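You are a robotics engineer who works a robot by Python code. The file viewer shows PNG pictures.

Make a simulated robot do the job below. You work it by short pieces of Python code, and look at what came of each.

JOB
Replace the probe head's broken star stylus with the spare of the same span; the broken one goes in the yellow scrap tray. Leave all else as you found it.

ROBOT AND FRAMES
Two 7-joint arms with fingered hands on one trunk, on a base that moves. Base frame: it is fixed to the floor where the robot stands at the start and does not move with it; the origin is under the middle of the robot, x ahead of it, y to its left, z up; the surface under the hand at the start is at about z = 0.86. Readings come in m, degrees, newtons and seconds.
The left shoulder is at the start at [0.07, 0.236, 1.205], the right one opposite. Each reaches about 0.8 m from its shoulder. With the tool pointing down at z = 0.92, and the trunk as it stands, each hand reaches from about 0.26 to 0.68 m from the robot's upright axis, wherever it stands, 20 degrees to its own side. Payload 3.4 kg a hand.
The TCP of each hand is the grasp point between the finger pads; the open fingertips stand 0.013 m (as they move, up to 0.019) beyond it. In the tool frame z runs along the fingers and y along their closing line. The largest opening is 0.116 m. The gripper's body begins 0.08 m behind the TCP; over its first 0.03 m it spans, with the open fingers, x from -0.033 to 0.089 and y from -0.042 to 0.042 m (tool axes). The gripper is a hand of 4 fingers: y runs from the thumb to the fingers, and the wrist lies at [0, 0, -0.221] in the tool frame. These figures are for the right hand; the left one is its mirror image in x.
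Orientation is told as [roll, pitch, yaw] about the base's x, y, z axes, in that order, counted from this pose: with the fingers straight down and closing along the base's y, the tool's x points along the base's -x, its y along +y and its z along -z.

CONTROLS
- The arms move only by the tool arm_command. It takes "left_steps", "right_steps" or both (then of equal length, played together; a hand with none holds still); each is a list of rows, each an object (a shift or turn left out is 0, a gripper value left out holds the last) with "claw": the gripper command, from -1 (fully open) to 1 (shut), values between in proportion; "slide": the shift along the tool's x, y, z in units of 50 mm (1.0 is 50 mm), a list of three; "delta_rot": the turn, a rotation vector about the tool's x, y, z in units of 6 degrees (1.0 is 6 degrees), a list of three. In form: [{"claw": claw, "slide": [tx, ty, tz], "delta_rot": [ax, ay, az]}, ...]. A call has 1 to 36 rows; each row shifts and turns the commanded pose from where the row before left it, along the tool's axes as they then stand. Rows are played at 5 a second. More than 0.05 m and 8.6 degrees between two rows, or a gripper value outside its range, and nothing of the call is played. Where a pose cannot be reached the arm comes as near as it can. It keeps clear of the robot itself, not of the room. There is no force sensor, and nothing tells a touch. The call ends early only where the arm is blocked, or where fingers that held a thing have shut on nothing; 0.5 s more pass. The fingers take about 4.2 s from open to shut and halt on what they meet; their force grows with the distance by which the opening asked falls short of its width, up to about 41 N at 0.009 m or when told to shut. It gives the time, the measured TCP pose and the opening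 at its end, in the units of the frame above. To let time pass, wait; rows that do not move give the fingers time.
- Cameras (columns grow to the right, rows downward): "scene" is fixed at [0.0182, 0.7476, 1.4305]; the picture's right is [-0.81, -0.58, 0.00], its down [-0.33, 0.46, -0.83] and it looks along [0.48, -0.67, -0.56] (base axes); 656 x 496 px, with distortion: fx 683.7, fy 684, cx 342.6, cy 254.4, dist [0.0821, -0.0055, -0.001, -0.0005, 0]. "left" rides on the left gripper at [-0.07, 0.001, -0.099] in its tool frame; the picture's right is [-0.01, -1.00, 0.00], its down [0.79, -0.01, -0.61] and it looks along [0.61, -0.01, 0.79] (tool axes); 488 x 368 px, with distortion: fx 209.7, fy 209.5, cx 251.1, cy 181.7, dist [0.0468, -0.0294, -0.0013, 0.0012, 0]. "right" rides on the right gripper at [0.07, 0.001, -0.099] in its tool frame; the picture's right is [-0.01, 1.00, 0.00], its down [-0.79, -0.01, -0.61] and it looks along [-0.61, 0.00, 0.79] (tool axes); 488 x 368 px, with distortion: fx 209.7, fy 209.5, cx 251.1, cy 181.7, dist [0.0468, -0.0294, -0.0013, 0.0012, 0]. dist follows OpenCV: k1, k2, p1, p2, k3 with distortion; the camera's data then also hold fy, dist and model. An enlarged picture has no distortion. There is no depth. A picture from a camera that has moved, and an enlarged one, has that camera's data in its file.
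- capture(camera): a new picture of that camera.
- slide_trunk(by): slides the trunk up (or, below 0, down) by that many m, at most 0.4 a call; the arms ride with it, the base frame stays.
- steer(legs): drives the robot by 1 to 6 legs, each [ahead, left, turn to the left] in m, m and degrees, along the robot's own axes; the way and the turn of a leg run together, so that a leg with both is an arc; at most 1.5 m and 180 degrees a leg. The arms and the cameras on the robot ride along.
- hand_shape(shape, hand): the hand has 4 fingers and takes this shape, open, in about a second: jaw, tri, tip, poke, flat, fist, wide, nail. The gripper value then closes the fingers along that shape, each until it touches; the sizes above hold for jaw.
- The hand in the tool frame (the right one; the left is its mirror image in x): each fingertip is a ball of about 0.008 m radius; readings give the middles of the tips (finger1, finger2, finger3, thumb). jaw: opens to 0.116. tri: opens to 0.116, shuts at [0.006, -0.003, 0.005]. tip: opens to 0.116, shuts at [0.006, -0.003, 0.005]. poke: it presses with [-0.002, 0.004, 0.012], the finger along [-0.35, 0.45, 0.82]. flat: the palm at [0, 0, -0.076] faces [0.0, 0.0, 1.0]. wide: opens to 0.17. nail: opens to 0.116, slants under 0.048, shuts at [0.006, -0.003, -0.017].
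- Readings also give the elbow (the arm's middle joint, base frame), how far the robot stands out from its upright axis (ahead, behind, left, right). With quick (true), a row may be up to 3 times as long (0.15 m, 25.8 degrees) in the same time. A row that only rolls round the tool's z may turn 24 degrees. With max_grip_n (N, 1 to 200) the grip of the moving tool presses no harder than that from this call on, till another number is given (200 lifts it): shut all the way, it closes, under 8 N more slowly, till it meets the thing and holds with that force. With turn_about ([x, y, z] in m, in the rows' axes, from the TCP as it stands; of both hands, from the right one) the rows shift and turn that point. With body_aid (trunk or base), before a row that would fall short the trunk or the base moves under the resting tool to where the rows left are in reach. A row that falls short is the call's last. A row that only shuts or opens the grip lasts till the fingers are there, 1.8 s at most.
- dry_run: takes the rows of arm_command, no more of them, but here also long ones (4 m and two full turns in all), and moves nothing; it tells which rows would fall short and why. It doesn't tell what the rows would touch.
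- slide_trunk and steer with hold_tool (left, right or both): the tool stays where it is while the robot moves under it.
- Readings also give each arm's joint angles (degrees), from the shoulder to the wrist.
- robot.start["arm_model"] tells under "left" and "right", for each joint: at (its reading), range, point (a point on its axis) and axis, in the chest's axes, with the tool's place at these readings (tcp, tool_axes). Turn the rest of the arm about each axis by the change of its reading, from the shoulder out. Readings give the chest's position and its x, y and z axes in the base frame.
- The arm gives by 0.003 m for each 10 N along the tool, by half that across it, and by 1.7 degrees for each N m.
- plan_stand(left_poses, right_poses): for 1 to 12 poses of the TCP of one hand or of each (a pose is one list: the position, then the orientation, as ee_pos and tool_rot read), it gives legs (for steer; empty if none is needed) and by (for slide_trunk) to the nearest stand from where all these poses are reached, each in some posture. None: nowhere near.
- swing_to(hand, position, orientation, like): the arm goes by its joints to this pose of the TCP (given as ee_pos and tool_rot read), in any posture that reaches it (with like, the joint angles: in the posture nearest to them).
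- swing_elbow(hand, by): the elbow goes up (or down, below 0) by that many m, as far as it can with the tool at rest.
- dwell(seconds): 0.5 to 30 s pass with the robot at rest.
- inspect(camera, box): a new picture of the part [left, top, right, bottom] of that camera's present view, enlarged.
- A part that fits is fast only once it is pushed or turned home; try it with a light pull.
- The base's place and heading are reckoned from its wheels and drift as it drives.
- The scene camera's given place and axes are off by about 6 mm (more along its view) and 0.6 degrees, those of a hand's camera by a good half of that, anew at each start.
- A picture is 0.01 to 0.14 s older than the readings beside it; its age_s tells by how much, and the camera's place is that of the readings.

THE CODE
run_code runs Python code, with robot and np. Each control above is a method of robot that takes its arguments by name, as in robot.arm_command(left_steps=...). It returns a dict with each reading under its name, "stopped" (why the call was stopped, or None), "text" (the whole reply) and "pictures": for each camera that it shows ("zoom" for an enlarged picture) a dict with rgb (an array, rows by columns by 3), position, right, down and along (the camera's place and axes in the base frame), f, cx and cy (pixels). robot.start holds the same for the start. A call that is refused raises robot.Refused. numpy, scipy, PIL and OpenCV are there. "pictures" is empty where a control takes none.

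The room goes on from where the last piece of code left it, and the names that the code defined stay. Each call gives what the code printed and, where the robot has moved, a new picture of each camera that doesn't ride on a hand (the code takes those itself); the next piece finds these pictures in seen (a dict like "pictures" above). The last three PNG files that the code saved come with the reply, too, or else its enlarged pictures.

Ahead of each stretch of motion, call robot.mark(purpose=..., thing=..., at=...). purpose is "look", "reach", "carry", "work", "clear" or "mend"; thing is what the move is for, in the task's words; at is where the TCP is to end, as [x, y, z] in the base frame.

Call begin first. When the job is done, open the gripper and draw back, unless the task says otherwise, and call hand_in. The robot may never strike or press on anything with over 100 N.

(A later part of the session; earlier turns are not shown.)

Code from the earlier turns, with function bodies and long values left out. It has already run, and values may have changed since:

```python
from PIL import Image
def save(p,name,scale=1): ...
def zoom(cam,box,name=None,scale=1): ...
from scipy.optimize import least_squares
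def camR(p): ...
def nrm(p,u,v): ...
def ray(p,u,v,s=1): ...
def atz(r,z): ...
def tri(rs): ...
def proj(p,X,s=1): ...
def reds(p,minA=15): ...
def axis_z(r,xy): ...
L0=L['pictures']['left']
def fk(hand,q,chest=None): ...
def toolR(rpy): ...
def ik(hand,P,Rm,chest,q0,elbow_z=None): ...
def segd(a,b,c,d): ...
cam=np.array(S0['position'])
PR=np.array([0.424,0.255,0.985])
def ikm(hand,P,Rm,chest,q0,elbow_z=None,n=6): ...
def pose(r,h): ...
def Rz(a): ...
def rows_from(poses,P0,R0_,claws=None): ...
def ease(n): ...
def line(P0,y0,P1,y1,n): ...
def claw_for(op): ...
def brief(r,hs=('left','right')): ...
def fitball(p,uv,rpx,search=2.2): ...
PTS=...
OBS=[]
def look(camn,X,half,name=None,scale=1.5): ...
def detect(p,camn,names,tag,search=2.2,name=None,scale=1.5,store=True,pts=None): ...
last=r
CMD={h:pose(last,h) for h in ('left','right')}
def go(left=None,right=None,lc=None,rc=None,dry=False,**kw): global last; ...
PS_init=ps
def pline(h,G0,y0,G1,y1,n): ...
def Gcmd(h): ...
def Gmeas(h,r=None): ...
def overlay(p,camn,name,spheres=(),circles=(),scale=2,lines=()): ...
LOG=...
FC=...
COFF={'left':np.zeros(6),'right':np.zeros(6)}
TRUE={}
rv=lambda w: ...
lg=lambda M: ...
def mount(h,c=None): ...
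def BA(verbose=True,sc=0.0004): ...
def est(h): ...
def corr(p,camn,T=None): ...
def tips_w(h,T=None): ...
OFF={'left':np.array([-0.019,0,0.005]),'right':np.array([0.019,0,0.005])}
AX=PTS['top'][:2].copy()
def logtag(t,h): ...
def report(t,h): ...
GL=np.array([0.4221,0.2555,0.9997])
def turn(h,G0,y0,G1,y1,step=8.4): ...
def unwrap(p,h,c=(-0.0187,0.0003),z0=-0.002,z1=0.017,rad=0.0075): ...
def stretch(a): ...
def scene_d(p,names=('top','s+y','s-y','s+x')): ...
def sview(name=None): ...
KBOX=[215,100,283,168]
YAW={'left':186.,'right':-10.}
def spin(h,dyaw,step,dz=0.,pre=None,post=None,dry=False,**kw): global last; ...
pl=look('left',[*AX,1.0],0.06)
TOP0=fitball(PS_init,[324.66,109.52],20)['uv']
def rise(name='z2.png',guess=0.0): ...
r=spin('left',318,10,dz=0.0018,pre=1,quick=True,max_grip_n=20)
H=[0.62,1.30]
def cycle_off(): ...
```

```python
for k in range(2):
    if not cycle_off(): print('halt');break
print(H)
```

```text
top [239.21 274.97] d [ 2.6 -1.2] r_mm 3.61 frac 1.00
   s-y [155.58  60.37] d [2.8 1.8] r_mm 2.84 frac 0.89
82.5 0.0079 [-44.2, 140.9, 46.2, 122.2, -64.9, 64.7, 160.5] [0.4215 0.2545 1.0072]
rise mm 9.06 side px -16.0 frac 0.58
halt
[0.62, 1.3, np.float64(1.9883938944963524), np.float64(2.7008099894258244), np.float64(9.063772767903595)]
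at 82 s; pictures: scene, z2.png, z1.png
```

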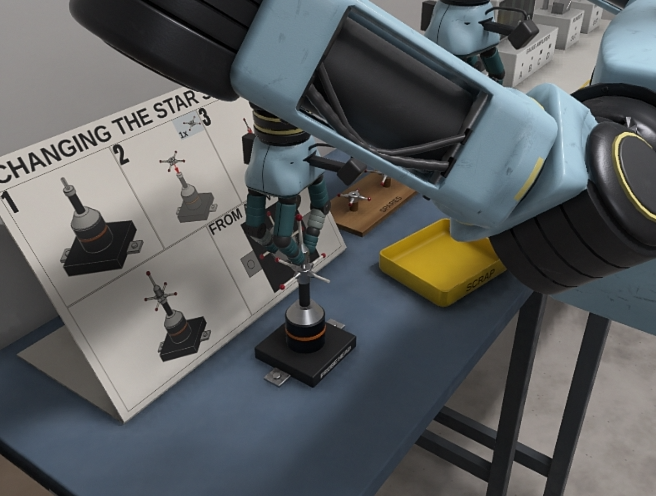

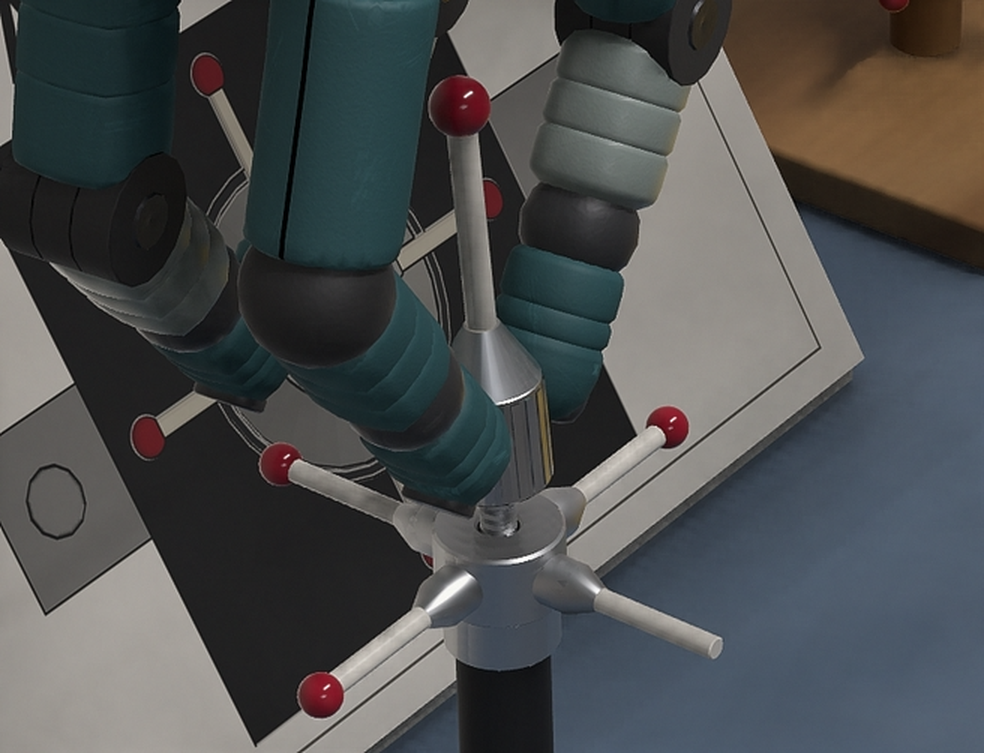

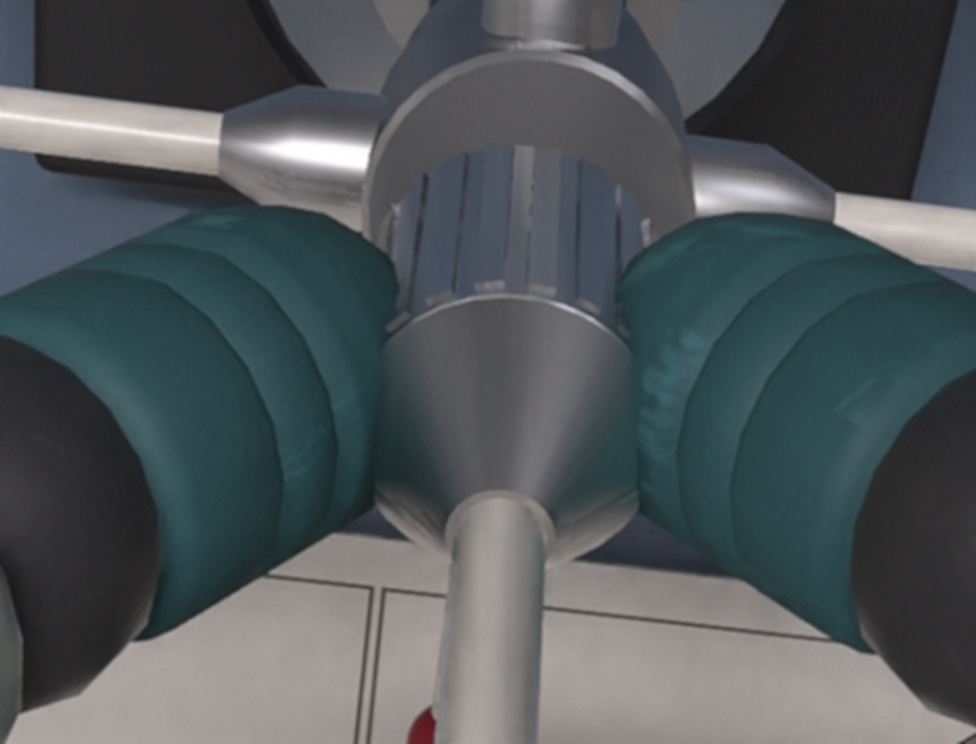

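```python
brief(last,['left']);print(Gcmd('left'))
pl=look('left',[*AX,1.0],0.06);pts=dict(PTS);pts['top']=PTS['top']+[0.004,0,0.007];dd=detect(pl,'left',list(PTS),'L',store=False,pts=pts,name='z3.png',scale=2)
def pnp_t(dd,h,names):
    P,Rm=est(h);m=mount(h)
    def f(d): 
        e=[]
        for n in names:
            v=m[1].T@(Rm.T@(PTS[n]-P-d)-m[0]);e+=list(v/np.linalg.norm(v)-dd[n]['n'])
        return np.array(e)*1e3
    s=least_squares(f,np.zeros(3),x_scale=1e-3);return s.x,s.cost
d,c=pnp_t(dd,'left',[n for n in dd if n!='top' and dd[n]['frac']>0.55]);print('hand shift from expected',d*1e3,c)
ps=sview();b=fitball(ps,[306,70],20)
T=(est('left')[0]+d,est('left')[1])
X,e=tri([ray(corr(ps,'scene'),*b['uv']),ray(corr(pl,'left',T),*dd['top']['uv'])]);print('top moved',(X-PTS['top'])*1e3,e)
Image.fromarray(ps['rgb'][220:460,220:440]).resize((880,960),Image.LANCZOS).save('z1.png')
pr=look('right',[*AX,1.0],0.05,'z2.png',2)
```

```text
t 82.5 stopped None chest [0.0532, 0.1012, 1.2051]
left [0.4401, 0.256, 1.0113] [-0.1, 0.0, -173.4] op 0.0079 q [-44.2, 140.9, 46.2, 122.2, -64.9, 64.7, 160.5] elb [0.2932, 0.4922, 1.3544] 
   tips [[-0.0185, 0.0112, 0.0042], [0.0186, 0.0048, 0.0031], [0.0188, -0.0048, 0.0026], [-0.0188, -0.0125, 0.004]]
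[0.4221 0.2555 1.0045]
   s-y [132.98 139.14] d [ 5.7 -4.5] r_mm 2.64 frac 0.82
   s+x none [231.1 250.2]
   s+y [355.62 167.32] d [ 2.9 -3.1] r_mm 2.61 frac 0.81
   top [235.96 298.34] d [-0.9 -6.9] r_mm 3.58 frac 0.97
hand shift from expected [ 0.6874 -1.3751  2.1255] 3.146273877826061
top moved [ 5.2746 -1.5516  6.4105] [2.4085927960375656e-05, 2.4085927960610663e-05]
at 82 s; pictures: z3.png, z1.png, z2.png
```

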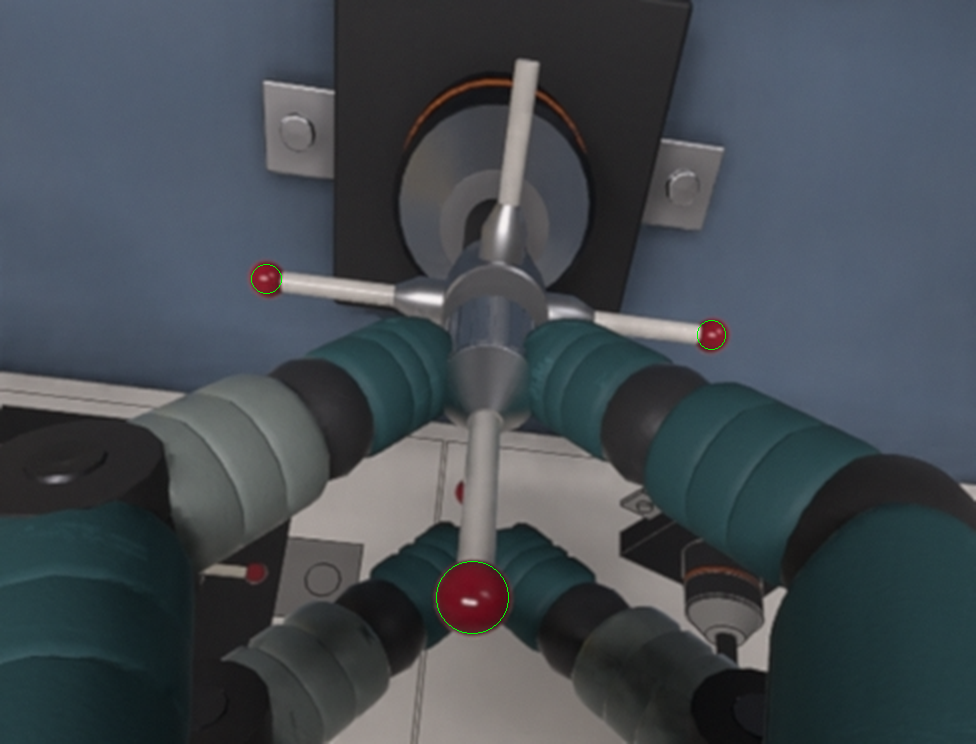

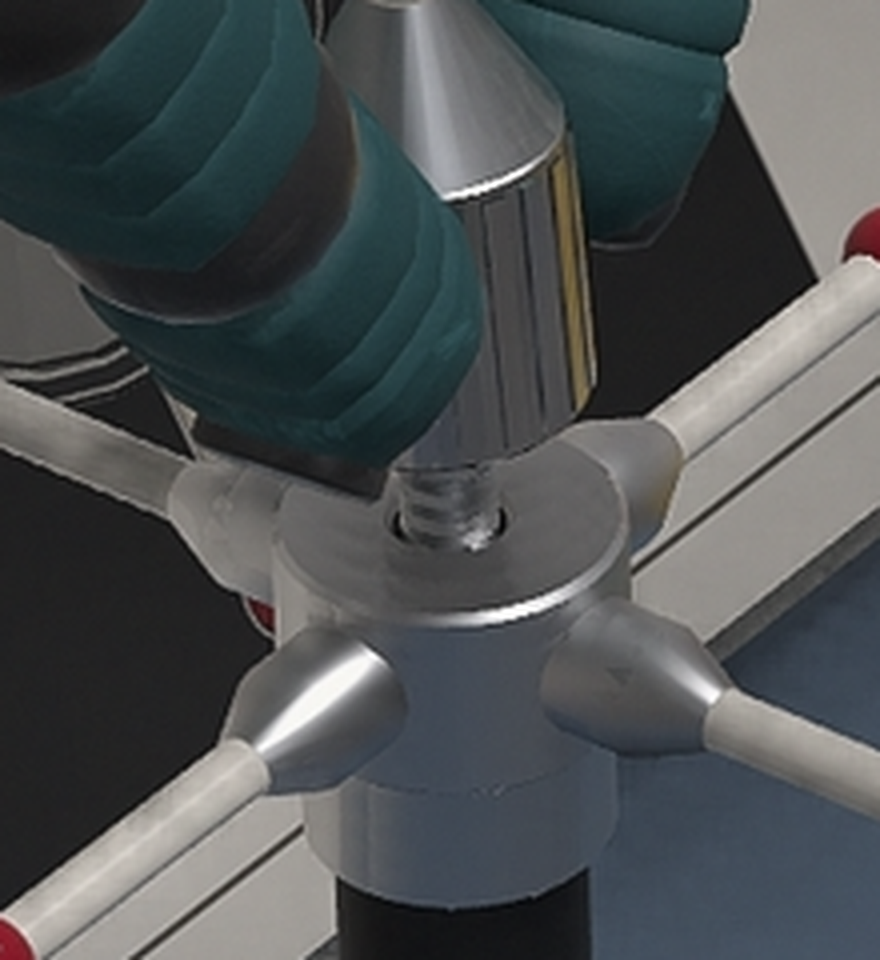

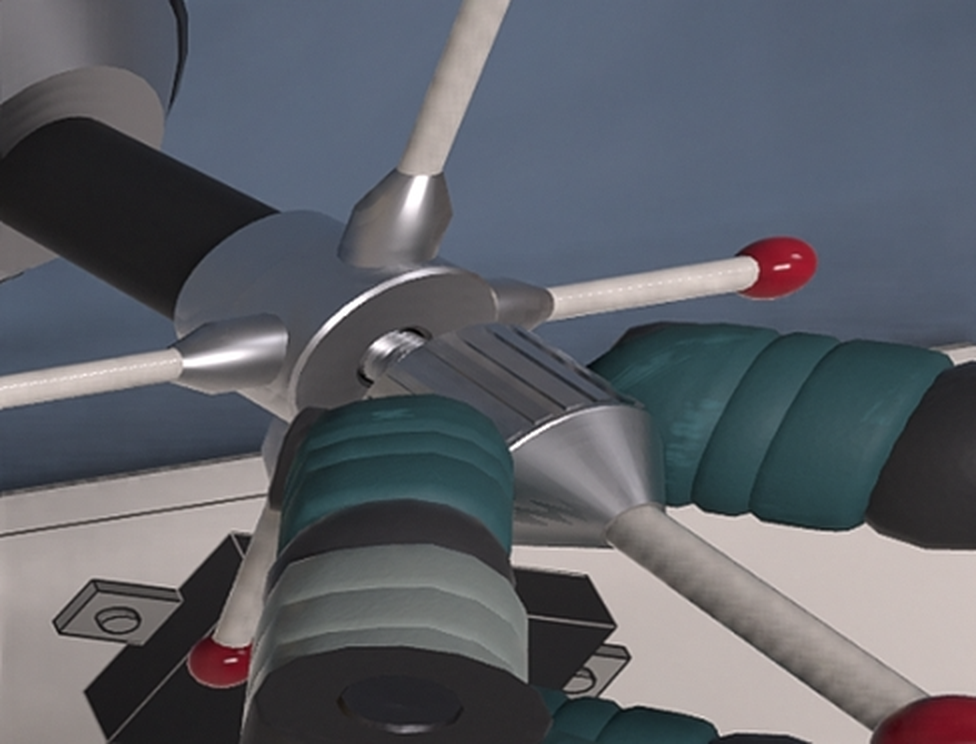

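```python
ch=np.array(last['chest position']);q0=np.array(last['left_joint angles'])
for G in ([0.40,0.45,1.11],[0.44,0.45,1.11],[0.47,0.45,1.13],[0.42,0.44,1.14]):
    Rm=toolR([0,0,186]);P=np.array(G)-Rm@OFF['left']
    c=corr(L0,'left',(P,Rm));print(G,'stud in left pic',proj(c,[*AX,0.995]).round())
    for ez in (1.36,1.39,1.42):
        q,e,pts=ikm('left',P,Rm,ch,q0,ez,1);print('  ',q.round(),round(e,4),pts[3],round(min(segd(pts[1],pts[3],cam,PR),segd(pts[3],pts[5],cam,PR)),3))
```

```text
[0.4, 0.45, 1.11] stud in left pic [44. 79.]
   [  5. 123.   4. 118. -56.  83. 122.] 0.0 [0.1359 0.5626 1.36  ] 0.072
   [  6. 132.  -0. 118. -50.  76. 117.] 0.0 [0.1318 0.5393 1.39  ] 0.11
   [  5. 141.  -5. 118. -42.  70. 111.] 0.0 [0.1311 0.5075 1.42  ] 0.147
[0.44, 0.45, 1.11] stud in left pic [26. 30.]
   [ -9. 124.  15. 110. -57.  83. 121.] 0.0 [0.1737 0.5569 1.36  ] 0.081
   [ -6. 133.   8. 110. -49.  76. 116.] 0.0 [0.1701 0.5336 1.39  ] 0.113
   [ -5. 143.   1. 110. -40.  70. 109.] 0.0 [0.1699 0.5008 1.42  ] 0.145
[0.47, 0.45, 1.13] stud in left pic [ 32. -11.]
   [-19. 126.  25. 100. -56.  86. 119.] 0.0 [0.2   0.549 1.36 ] 0.088
   [-14. 134.  15. 100. -48.  80. 114.] 0.0 [0.1951 0.5257 1.39  ] 0.116
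   [-12. 144.   6. 100. -38.  74. 107.] 0.0 [0.1935 0.4919 1.42  ] 0.145
[0.42, 0.44, 1.14] stud in left pic [68. 51.]
   [ -4. 123.  17. 112. -55.  88. 123.] 0.0 [0.158  0.5601 1.36  ] 0.076
   [ -0. 131.   9. 112. -48.  82. 118.] 0.0 [0.1504 0.5375 1.39  ] 0.111
   [  1. 141.   3. 112. -40.  76. 112.] 0.0 [0.1458 0.5061 1.42  ] 0.146
at 82 s; pictures: none, as the robot has not moved
```

```python
def path(h,wps,n=None,vmax=0.035,wmax=8.0,blend=True,slow_start=0.45,slow_end=0.45):
    """smooth path of the pinch point through waypoints [(G,yaw),...] (B-spline like corner cutting)"""
    W=np.array([[*Gcmd(h),YAW[h]]]+[[*g,y] for g,y in wps],float)
    if blend:
        for _ in range(4):
            if len(W)<3: break
            Q=[W[0]]
            for i in range(len(W)-1):
                if i>0: Q.append(0.75*W[i]+0.25*W[i+1])
                if i<len(W)-2: Q.append(0.25*W[i]+0.75*W[i+1])
            Q.append(W[-1]);W=np.array(Q)
    d=np.diff(W,axis=0);s=np.r_[0,np.cumsum(np.maximum(np.linalg.norm(d[:,:3],axis=1)/vmax,np.abs(d[:,3])/wmax))]
    def prof(n):
        k=np.arange(n);return np.minimum(1,np.minimum(slow_start*(k+1),slow_end*(n-k)))
    if n is None:
        n=1
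        while prof(n).sum()<s[-1]: n+=1
    w=prof(n);ss=np.cumsum(w)/w.sum()*s[-1]
    Q=np.array([np.interp(ss,s,W[:,i]) for i in range(4)]).T
    return [(q[:3]-toolR([0,0,q[3]])@OFF[h],toolR([0,0,q[3]])) for q in Q]
def show(h,ps): print(np.array([[*(P+Rm@OFF[h]),np.degrees(np.arctan2(-Rm[1,0],-Rm[0,0]))] for P,Rm in ps]))
g=Gcmd('left');PARK=np.array([0.42,0.44,1.14])
lp=path('left',[(g+[0,0,0.07],186),(PARK,186)],slow_start=0.2);show('left',lp)
rp=path('right',[([0.412,0.195,1.075],-38)],n=len(lp)-4);rp=[CMD['right']]*4+rp;show('right',rp)
if go(lp,rp,dry=True):
    robot.mark(purpose='carry',thing='centre stylus (hold it aside)',at=lp[-1][0].tolist())
    r=go(lp,rp,rc=[claw_for(0.026)]*len(rp));YAW['right']=-38.;brief(r)
    save(robot.capture(camera='left')['pictures']['left'],'l.png',2);save(robot.capture(camera='right')['pictures']['right'],'r.png',2)
    ps=sview('z2.png');scene_d(ps,('s+y','s-y','s+x'));PS_stud=ps
```

```text
[[   0.4221    0.2555    1.0114 -174.    ]
 [   0.4221    0.2555    1.0251 -174.    ]
 [   0.4221    0.2577    1.0455 -174.    ]
 [   0.4219    0.2719    1.0685 -174.    ]
 [   0.4216    0.3007    1.0869 -174.    ]
 [   0.4212    0.3321    1.1007 -174.    ]
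 [   0.4209    0.3641    1.1129 -174.    ]
 [   0.4205    0.3964    1.1245 -174.    ]
 [   0.4202    0.4255    1.1348 -174.    ]
 [   0.42      0.44      1.14   -174.    ]]
[[  0.3413   0.0433   1.105  -10.    ]
 [  0.3413   0.0433   1.105  -10.    ]
 [  0.3413   0.0433   1.105  -10.    ]
 [  0.3413   0.0433   1.105  -10.    ]
 [  0.3481   0.0578   1.1021 -12.6809]
 [  0.3616   0.0869   1.0964 -18.0426]
 [  0.3766   0.1191   1.09   -24.    ]
 [  0.3917   0.1514   1.0836 -29.9574]
 [  0.4052   0.1805   1.0779 -35.3191]
 [  0.412    0.195    1.075  -38.    ]]
every row is in reach
left fingertips at the last pose, as now bent (base frame): [[0.418, 0.428, 1.142], [0.455, 0.438, 1.143], [0.454, 0.448, 1.143], [0.415, 0.45, 1.142]]
right fingertips at the last pose, as now bent (base frame): [[0.439, 0.229, 1.075], [0.468, 0.206, 1.075], [0.413, 0.135, 1.075], [0.383, 0.158, 1.075]]
t 84.9 stopped None chest [0.0523, 0.1027, 1.2059]
left [0.4353, 0.4411, 1.1452] [0.2, 0.0, -173.5] op 0.0077 q [-21.1, 108.6, 43.0, 112.9, -65.5, 101.2, 132.0] elb [0.1768, 0.5894, 1.298] 
   tips [[-0.0185, 0.0112, 0.0042], [0.0186, 0.0048, 0.0031], [0.0188, -0.0048, 0.0026], [-0.0188, -0.0125, 0.004]]
right [0.427, 0.184, 1.0807] [-0.2, -0.1, -37.8] op 0.0253 q [98.8, 2.1, -81.4, 89.6, -81.1, 99.0, -143.2] elb [0.3934, -0.1167, 1.2514] 
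   tips [[0.0192, 0.0209, 0.005], [-0.0188, 0.0202, 0.0049], [-0.0186, -0.0211, 0.0053], [0.0193, -0.0219, 0.0041]]
   s+y none [213.7 462.3]
   s-y none [445.1 284. ]
   s+x none [187.4 308.2]
at 85 s; pictures: scene, l.png, r.png, z2.png
```

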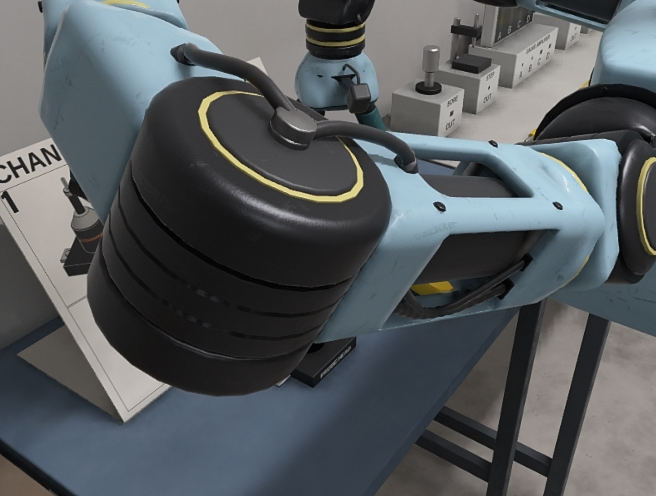

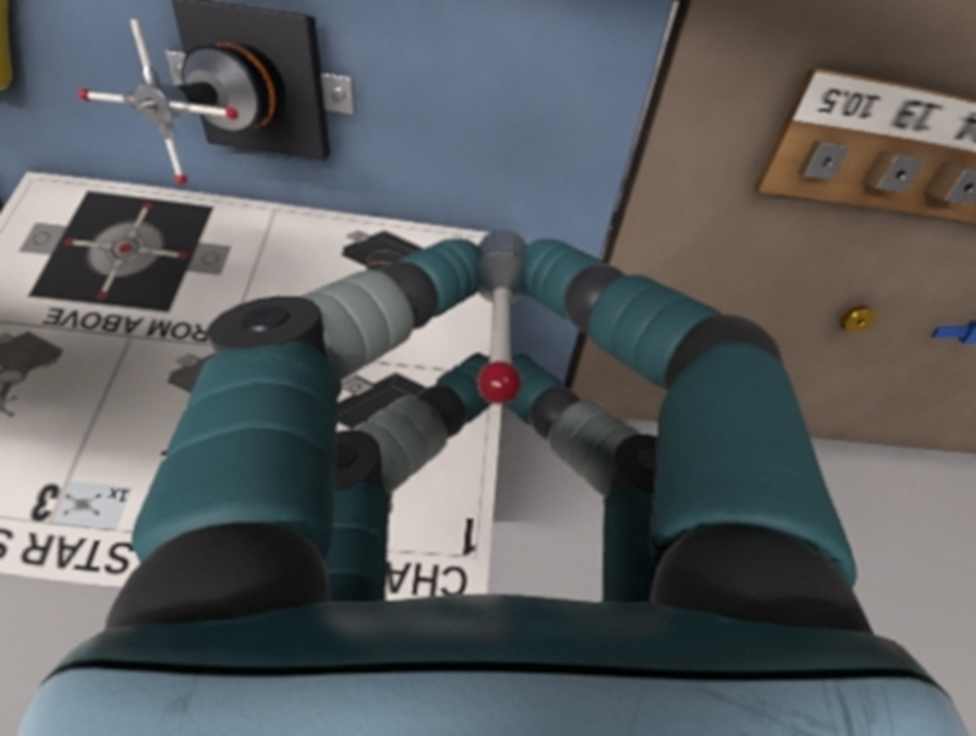

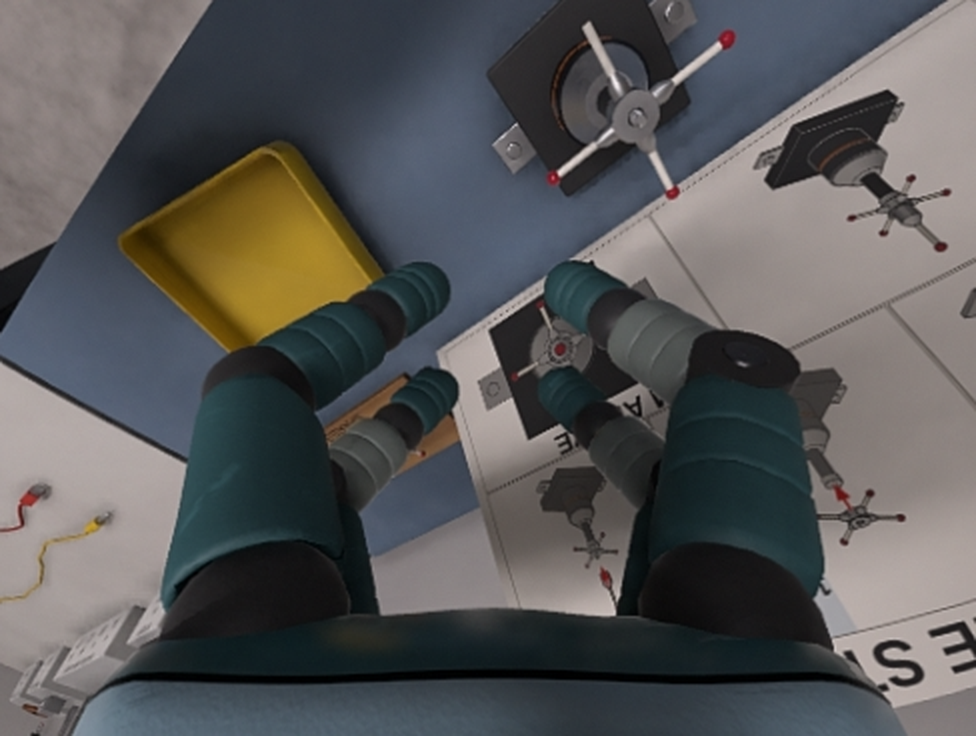

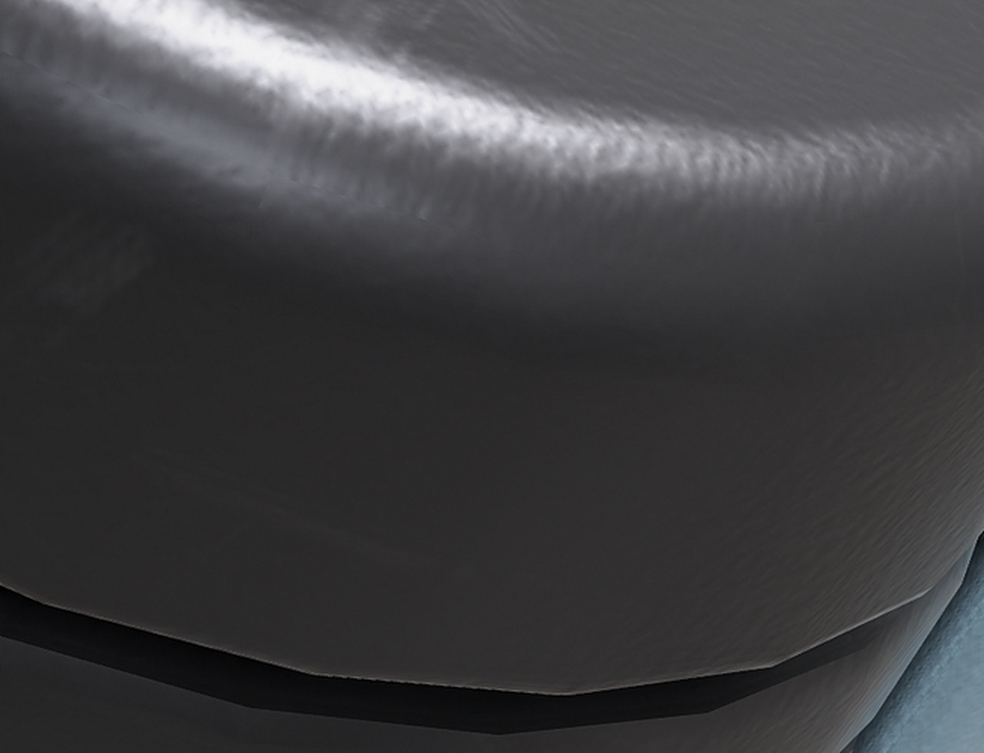

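```python
robot.mark(purpose='look',thing='probe head (clear the scene camera view)',at=CMD['left'][0].tolist())
r=robot.swing_elbow(hand='left',by=0.10);last=r;brief(r)
ps=sview('z2.png');scene_d(ps,('s+y','s-y','s+x'));PS_stud=ps
ST=['s+y','s-y','s+x']
logtag('L7','left');logtag('R7','right')
pl=look('left',[*AX,0.985],0.085);detect(pl,'left',ST,'L7',name='z1.png',scale=2,search=3);PL7=pl
pr=look('right',[*AX,0.985],0.075);detect(pr,'right',ST,'R7',name='z3.png',scale=2,search=3);PR7=pr
```

```text
t 86.3 stopped None chest [0.0522, 0.1014, 1.2054]
left [0.4351, 0.4419, 1.1446] [0.1, 0.1, -173.4] op 0.0077 q [1.0, 133.8, 7.7, 112.6, -46.3, 80.6, 118.1] elb [0.1433, 0.5299, 1.395] 
   tips [[-0.0185, 0.0112, 0.0042], [0.0186, 0.0048, 0.0031], [0.0188, -0.0048, 0.0026], [-0.0188, -0.0125, 0.004]]
right [0.4273, 0.1843, 1.0806] [0.0, -0.1, -37.6] op 0.0253 q [98.9, 2.0, -81.3, 89.6, -81.2, 98.9, -143.2] elb [0.3934, -0.1167, 1.2514] 
   tips [[0.0192, 0.0209, 0.005], [-0.0188, 0.0202, 0.0049], [-0.0186, -0.0211, 0.0053], [0.0193, -0.0219, 0.0041]]
   s+y [213.96 462.33] d [0.3 0. ] r_mm 2.79 frac 1.00
   s-y [444.82 283.94] d [-0.2 -0. ] r_mm 2.79 frac 0.64
   s+x [187.44 308.25] d [0.1 0.1] r_mm 2.77 frac 0.77
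   s+y [380.2  196.64] d [2.8 0.3] r_mm 2.72 frac 1.00
   s-y [142.49 163.16] d [ 3.4 -1.4] r_mm 2.66 frac 0.78
   s+x [300.55 298.8 ] d [ 2.2 -0.9] r_mm 2.66 frac 0.81
   s+y [369.86  56.8 ] d [-3.3  3. ] r_mm 2.79 frac 0.85
   s-y [124.39 250.86] d [-2.1  0.5] r_mm 2.78 frac 0.88
   s+x [295.1 272.4] d [-2.9  0.9] r_mm 2.81 frac 0.80
at 86 s; pictures: scene, z2.png, z1.png, z3.png
```

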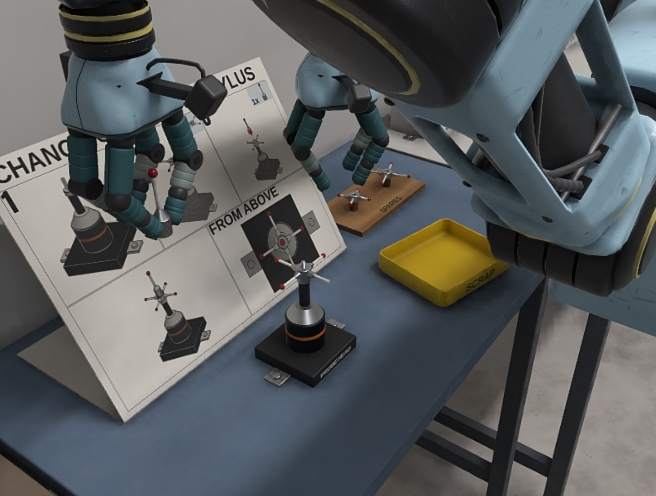

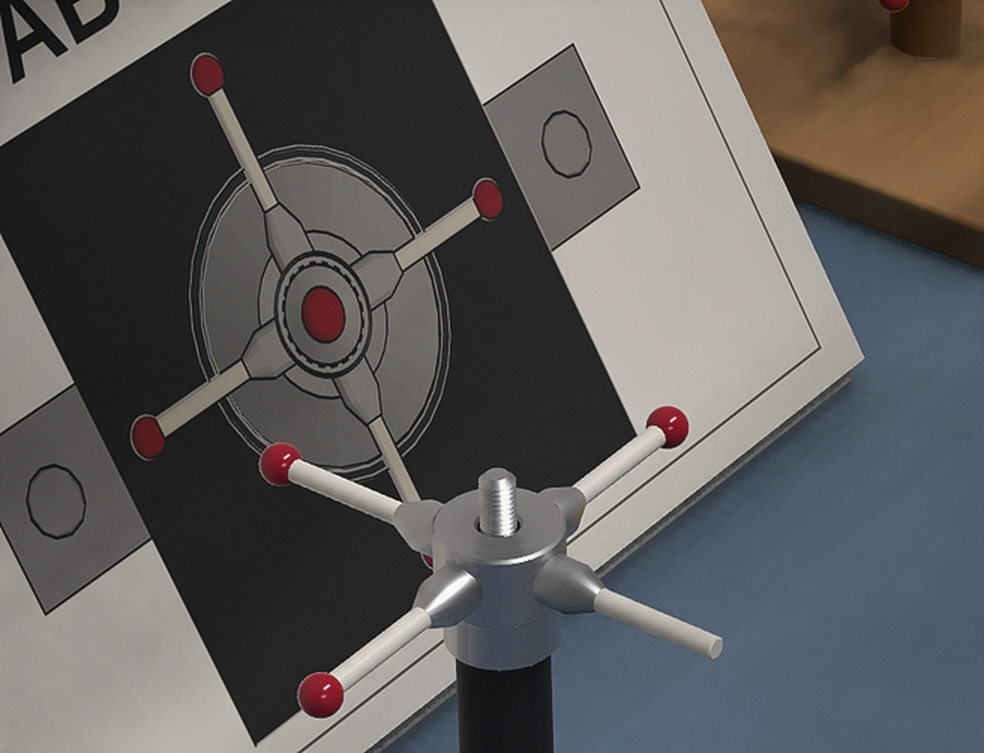

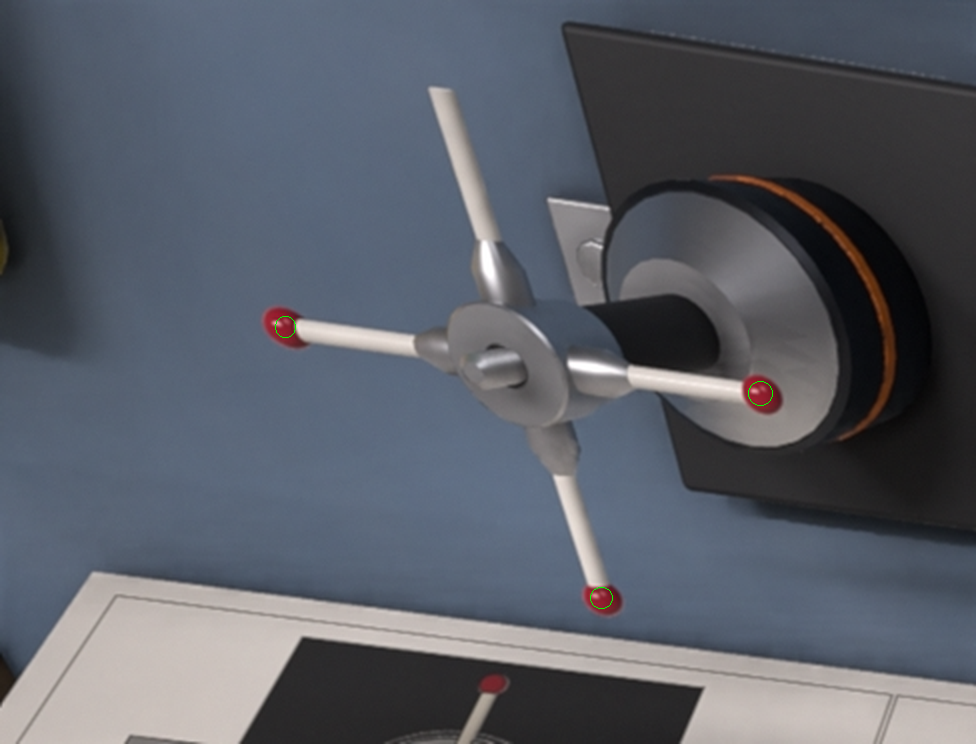

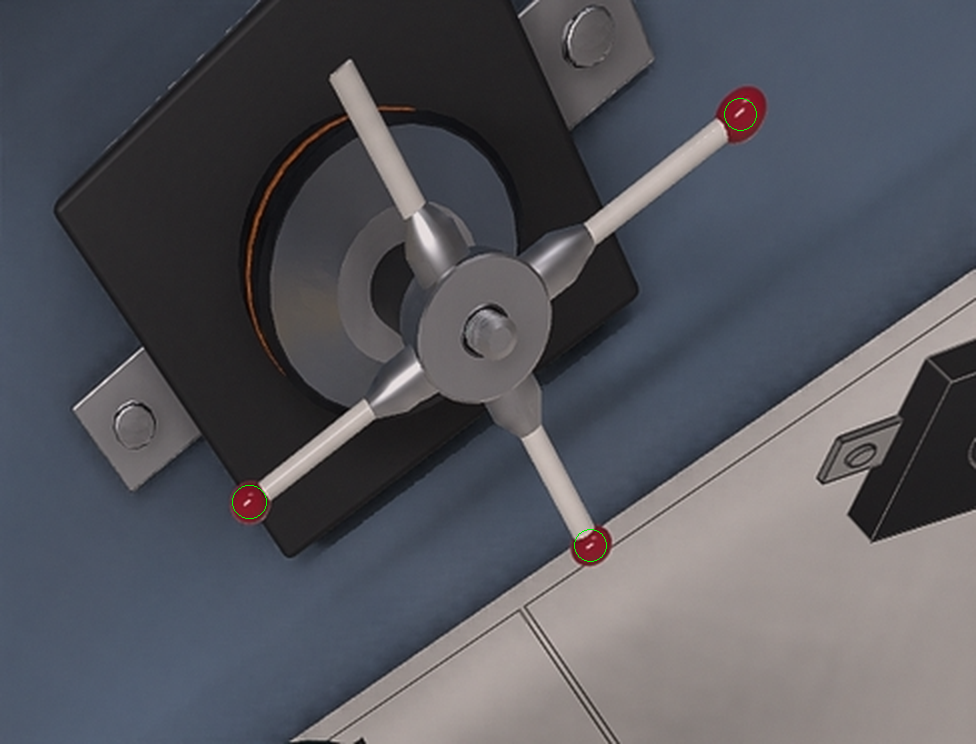

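```python
LOG['L7']['sc']=0.0015
BA(False)
PRF=zoom('right',[190,115,310,215]);PRF['T']=TRUE['R7']
sp=[(t,0.008) for t in tips_w('right',TRUE['R7'])]
overlay(PRF,'right','z1.png',sp)
ps=look('scene',TRUE['R7'][0],0.05);overlay(ps,'scene','z2.png',sp,scale=1.5)
AX=((PTS['s-y']+PTS['s+y'])/2)[:2];zs=PTS['s-y'][2];print(AX,zs)
overlay(PS_stud,'scene','z3.png',[],[([*AX,zs+0.0055],0.009),([*AX,zs+0.0055],0.003),([*AX,zs+0.012],0.0025),([*AX,zs+0.0138],0.001),([*AX,zs-0.0055],0.009)],scale=6)
Image.open('z3.png').crop((1600,1750,2400,2750)).save('z3.png')
```

```text
[0.4206 0.2554] 0.9828654880929006
at 86 s; pictures: z1.png, z2.png, z3.png
```

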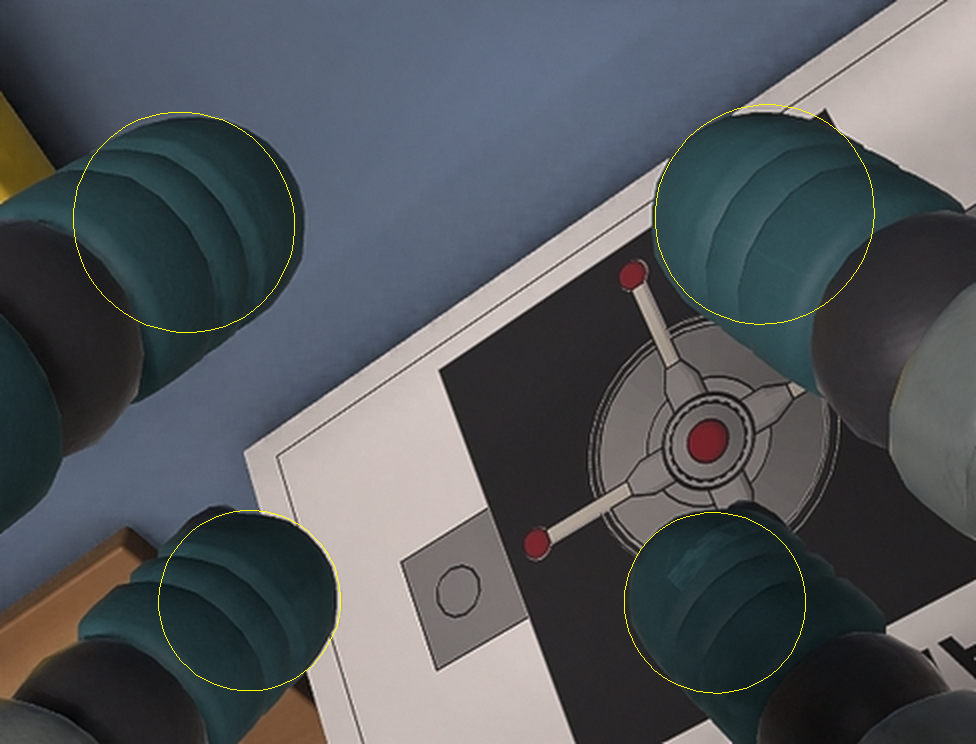

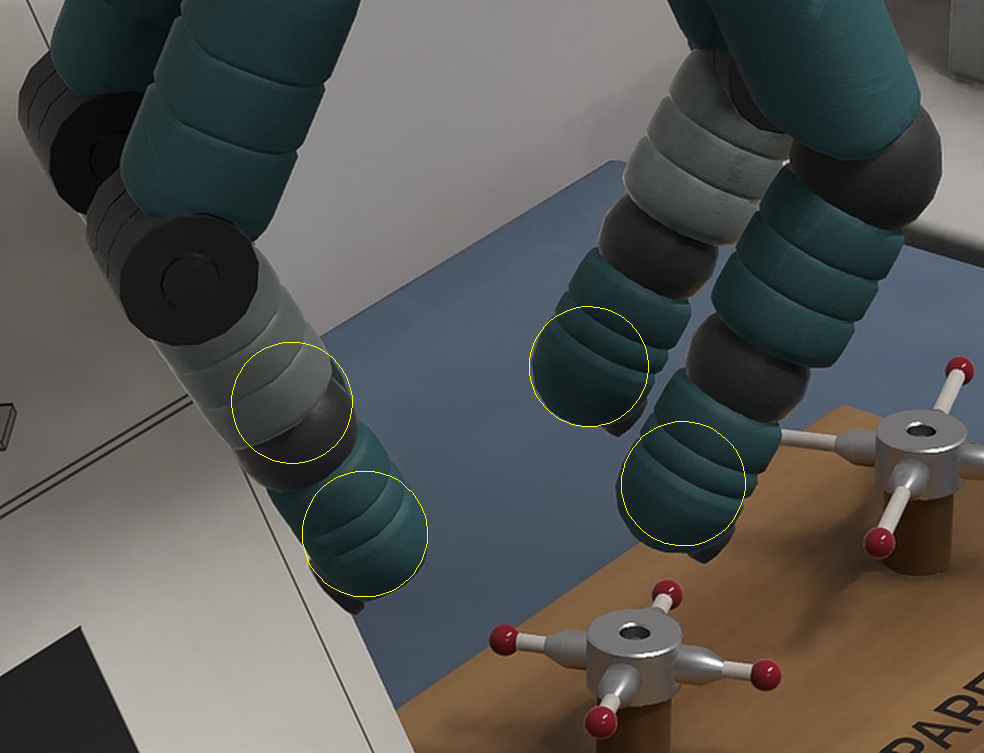

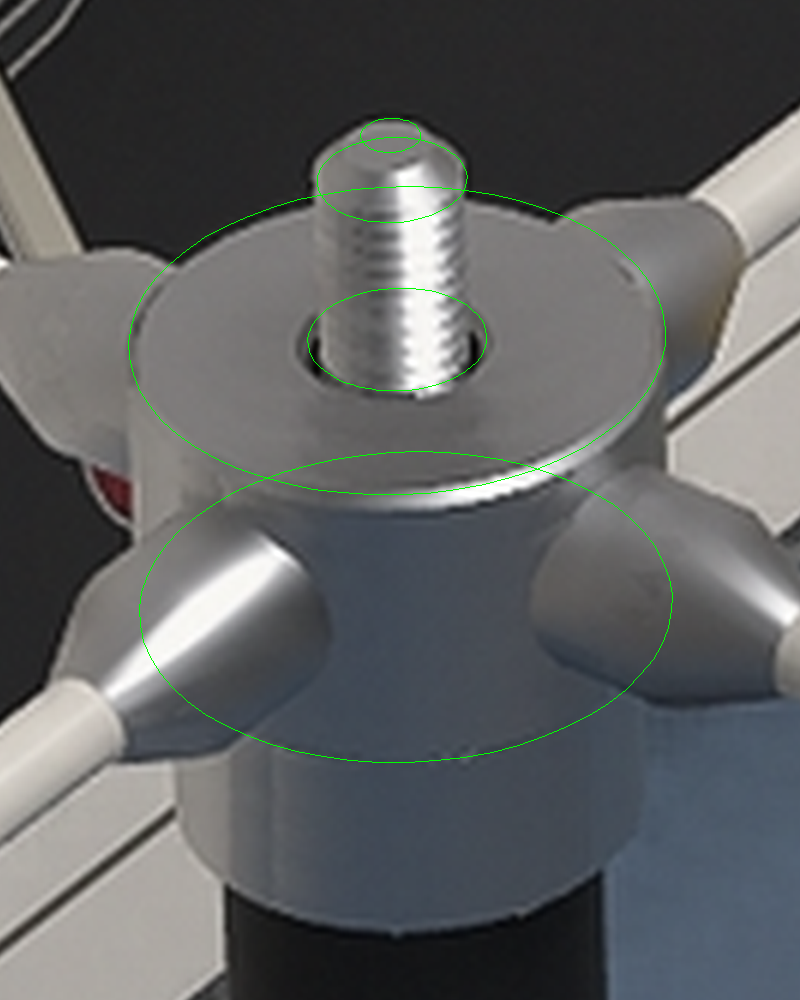

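```python
FC+= [('right',np.array([0.019,0,0.005]),((478.5+.5)/2-.5-PRF['cx'])/PRF['f']),('right',np.array([-0.019,0,0.005]),((483+.5)/2-.5-PRF['cx'])/PRF['f'])]
BA(False);C=(PTS['s-y']+PTS['s+y'])/2;print(C,COFF['right'])
dR=TRUE['R7'][0]-LOG['R7']['cmd'][0];print(dR)
G=C-dR
rp=path('right',[(G+[0,0,0.065],-45),(G+[0,0,0.024],-45)],slow_end=0.3);show('right',rp)
if go(None,rp,dry=True):
    robot.mark(purpose='reach',thing='broken star stylus',at=(rp[-1][0]-[0,0,0.024]).tolist())
    r=go(None,rp);YAW['right']=-45.;brief(r,['right'])
    logtag('R8','right')
    pr=look('right',C,0.06);detect(pr,'right',ST,'R8',name='z3.png',scale=2)
    OBS[:]=[o for o in OBS if o['frac']>0.55]
    BA(False);report('R8','right')
    ps=sview();overlay(ps,'scene','z2.png',[(t,0.008) for t in tips_w('right',TRUE['R8'])],scale=1.5)
```

```text
[0.4206 0.2555 0.9829] [-0.0007 -0.0004  0.0002  0.0009 -0.0004  0.002 ]
[-0.0006  0.      0.0005]
[[  0.414    0.2082   1.069  -39.5267]
 [  0.418    0.2342   1.0562 -42.5385]
 [  0.4209   0.2535   1.0354 -44.7797]
 [  0.4212   0.2554   1.0161 -45.    ]
 [  0.4212   0.2554   1.0063 -45.    ]]
every row is in reach
right fingertips at the last pose, as now bent (base frame): [[0.435, 0.269, 1.006], [0.462, 0.242, 1.006], [0.432, 0.212, 1.006], [0.405, 0.239, 1.006]]
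t 87.9 stopped None chest [0.0521, 0.1017, 1.2054]
right [0.4339, 0.2402, 1.0106] [-0.1, -0.1, -44.7] op 0.0253 q [93.7, -9.7, -88.5, 76.6, -86.8, 91.8, -138.8] elb [0.3845, -0.0601, 1.2225] 
   tips [[0.0192, 0.0209, 0.005], [-0.0188, 0.0202, 0.0049], [-0.0186, -0.0211, 0.0053], [0.0193, -0.0219, 0.0041]]
   s+y [336.13  96.68] d [2.7 1.7] r_mm 2.87 frac 0.88
   s-y [160.46 265.34] d [0.4 2.4] r_mm 2.50 frac 0.61
   s+x none [313.9 262.1]
pinch [0.4201 0.2547 1.0056] minus axis mm [-0.5  -0.76 22.44] tool [ -0.22  -0.9  -22.44] tilt [ 0.05 -0.1 ]
at 88 s; pictures: scene, z3.png, z2.png
```

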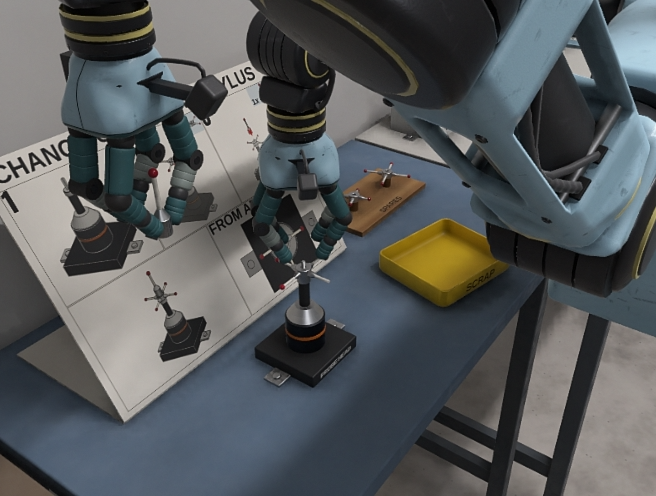

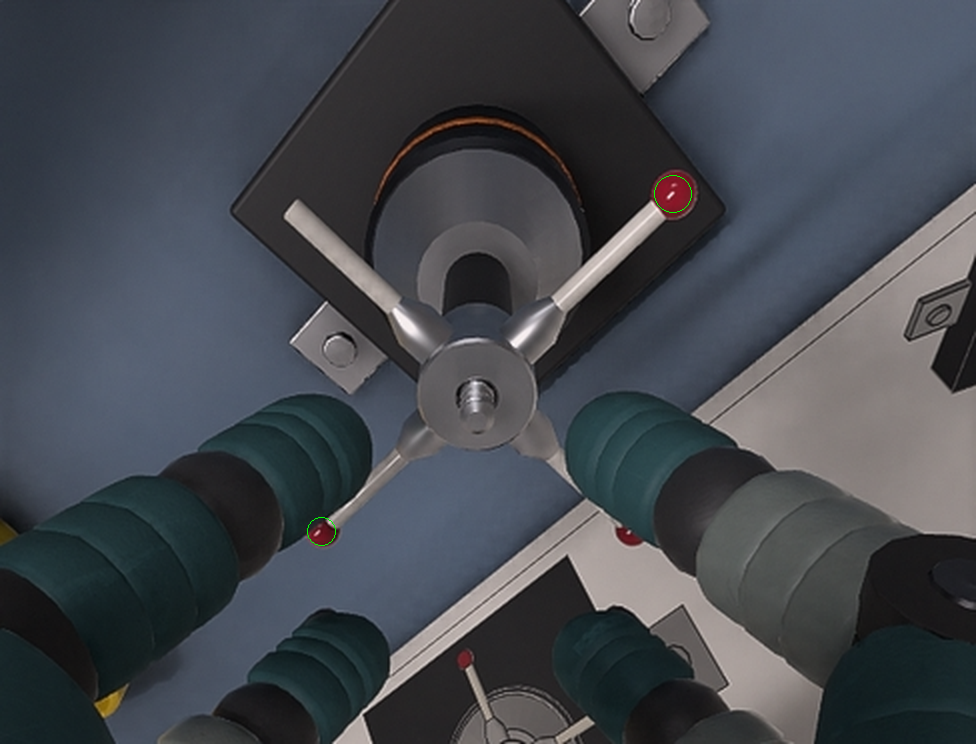

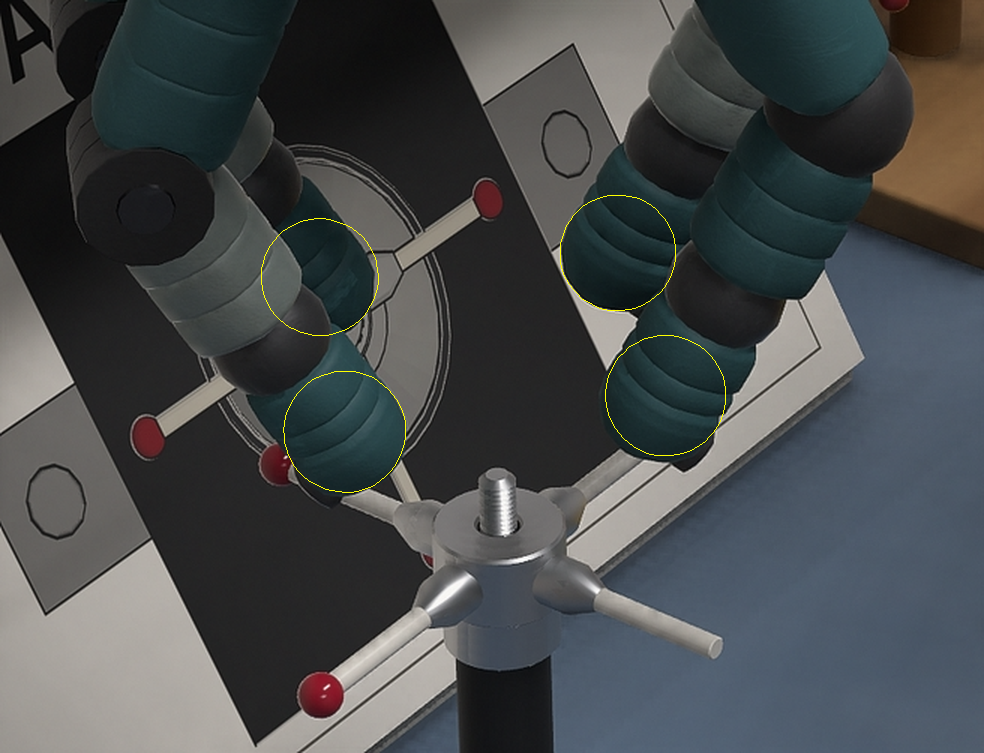

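```python
GR=Gcmd('right')+np.array([0.0005,0.00076,-0.0226])
rp=pline('right',Gcmd('right'),-45,GR,-45,4);rp.append(rp[-1])
r=go(None,rp,rc=[None]*4+[1],max_grip_n=10);brief(r)
C=(PTS['s-y']+PTS['s+y'])/2
RBOX=[170,55,335,195]
pr=zoom('right',RBOX);detect(pr,'right',ST,'R',name='z3.png',scale=2,store=False)
ps=sview('z2.png');scene_d(ps,ST)
```

```text
t 90.7 stopped None chest [0.0522, 0.1016, 1.2054]
left [0.436, 0.4407, 1.1452] [0.0, 0.1, -173.4] op 0.0077 q [1.0, 133.8, 7.9, 112.7, -46.4, 80.7, 118.3] elb [0.1433, 0.5299, 1.395] 
   tips [[-0.0185, 0.0112, 0.0042], [0.0186, 0.0048, 0.0031], [0.0188, -0.0048, 0.0026], [-0.0188, -0.0125, 0.004]]
right [0.4342, 0.2428, 0.989] [-0.1, -0.1, -44.7] op 0.0108 q [91.7, -9.8, -90.6, 76.6, -88.3, 89.6, -138.8] elb [0.3846, -0.0605, 1.2089] 
   tips [[0.0182, 0.0136, 0.004], [-0.0191, 0.0046, 0.0039], [-0.0187, -0.0059, 0.0034], [0.0182, -0.0153, 0.0045]]
   s+y [382.97 105.04] d [1.1 7. ] r_mm 2.89 frac 0.89
   s-y [118.26 344.17] d [-1.2  4.1] r_mm 2.69 frac 0.76
   s+x [348.24 342.86] d [0.1 4.3] r_mm 2.72 frac 0.76
   s+y [216.6  455.97] d [ 3.  -6.3] r_mm 2.80 frac 0.98
   s-y none [445.1 284. ]
   s+x none [187.4 308.2]
at 91 s; pictures: scene, z3.png, z2.png
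```

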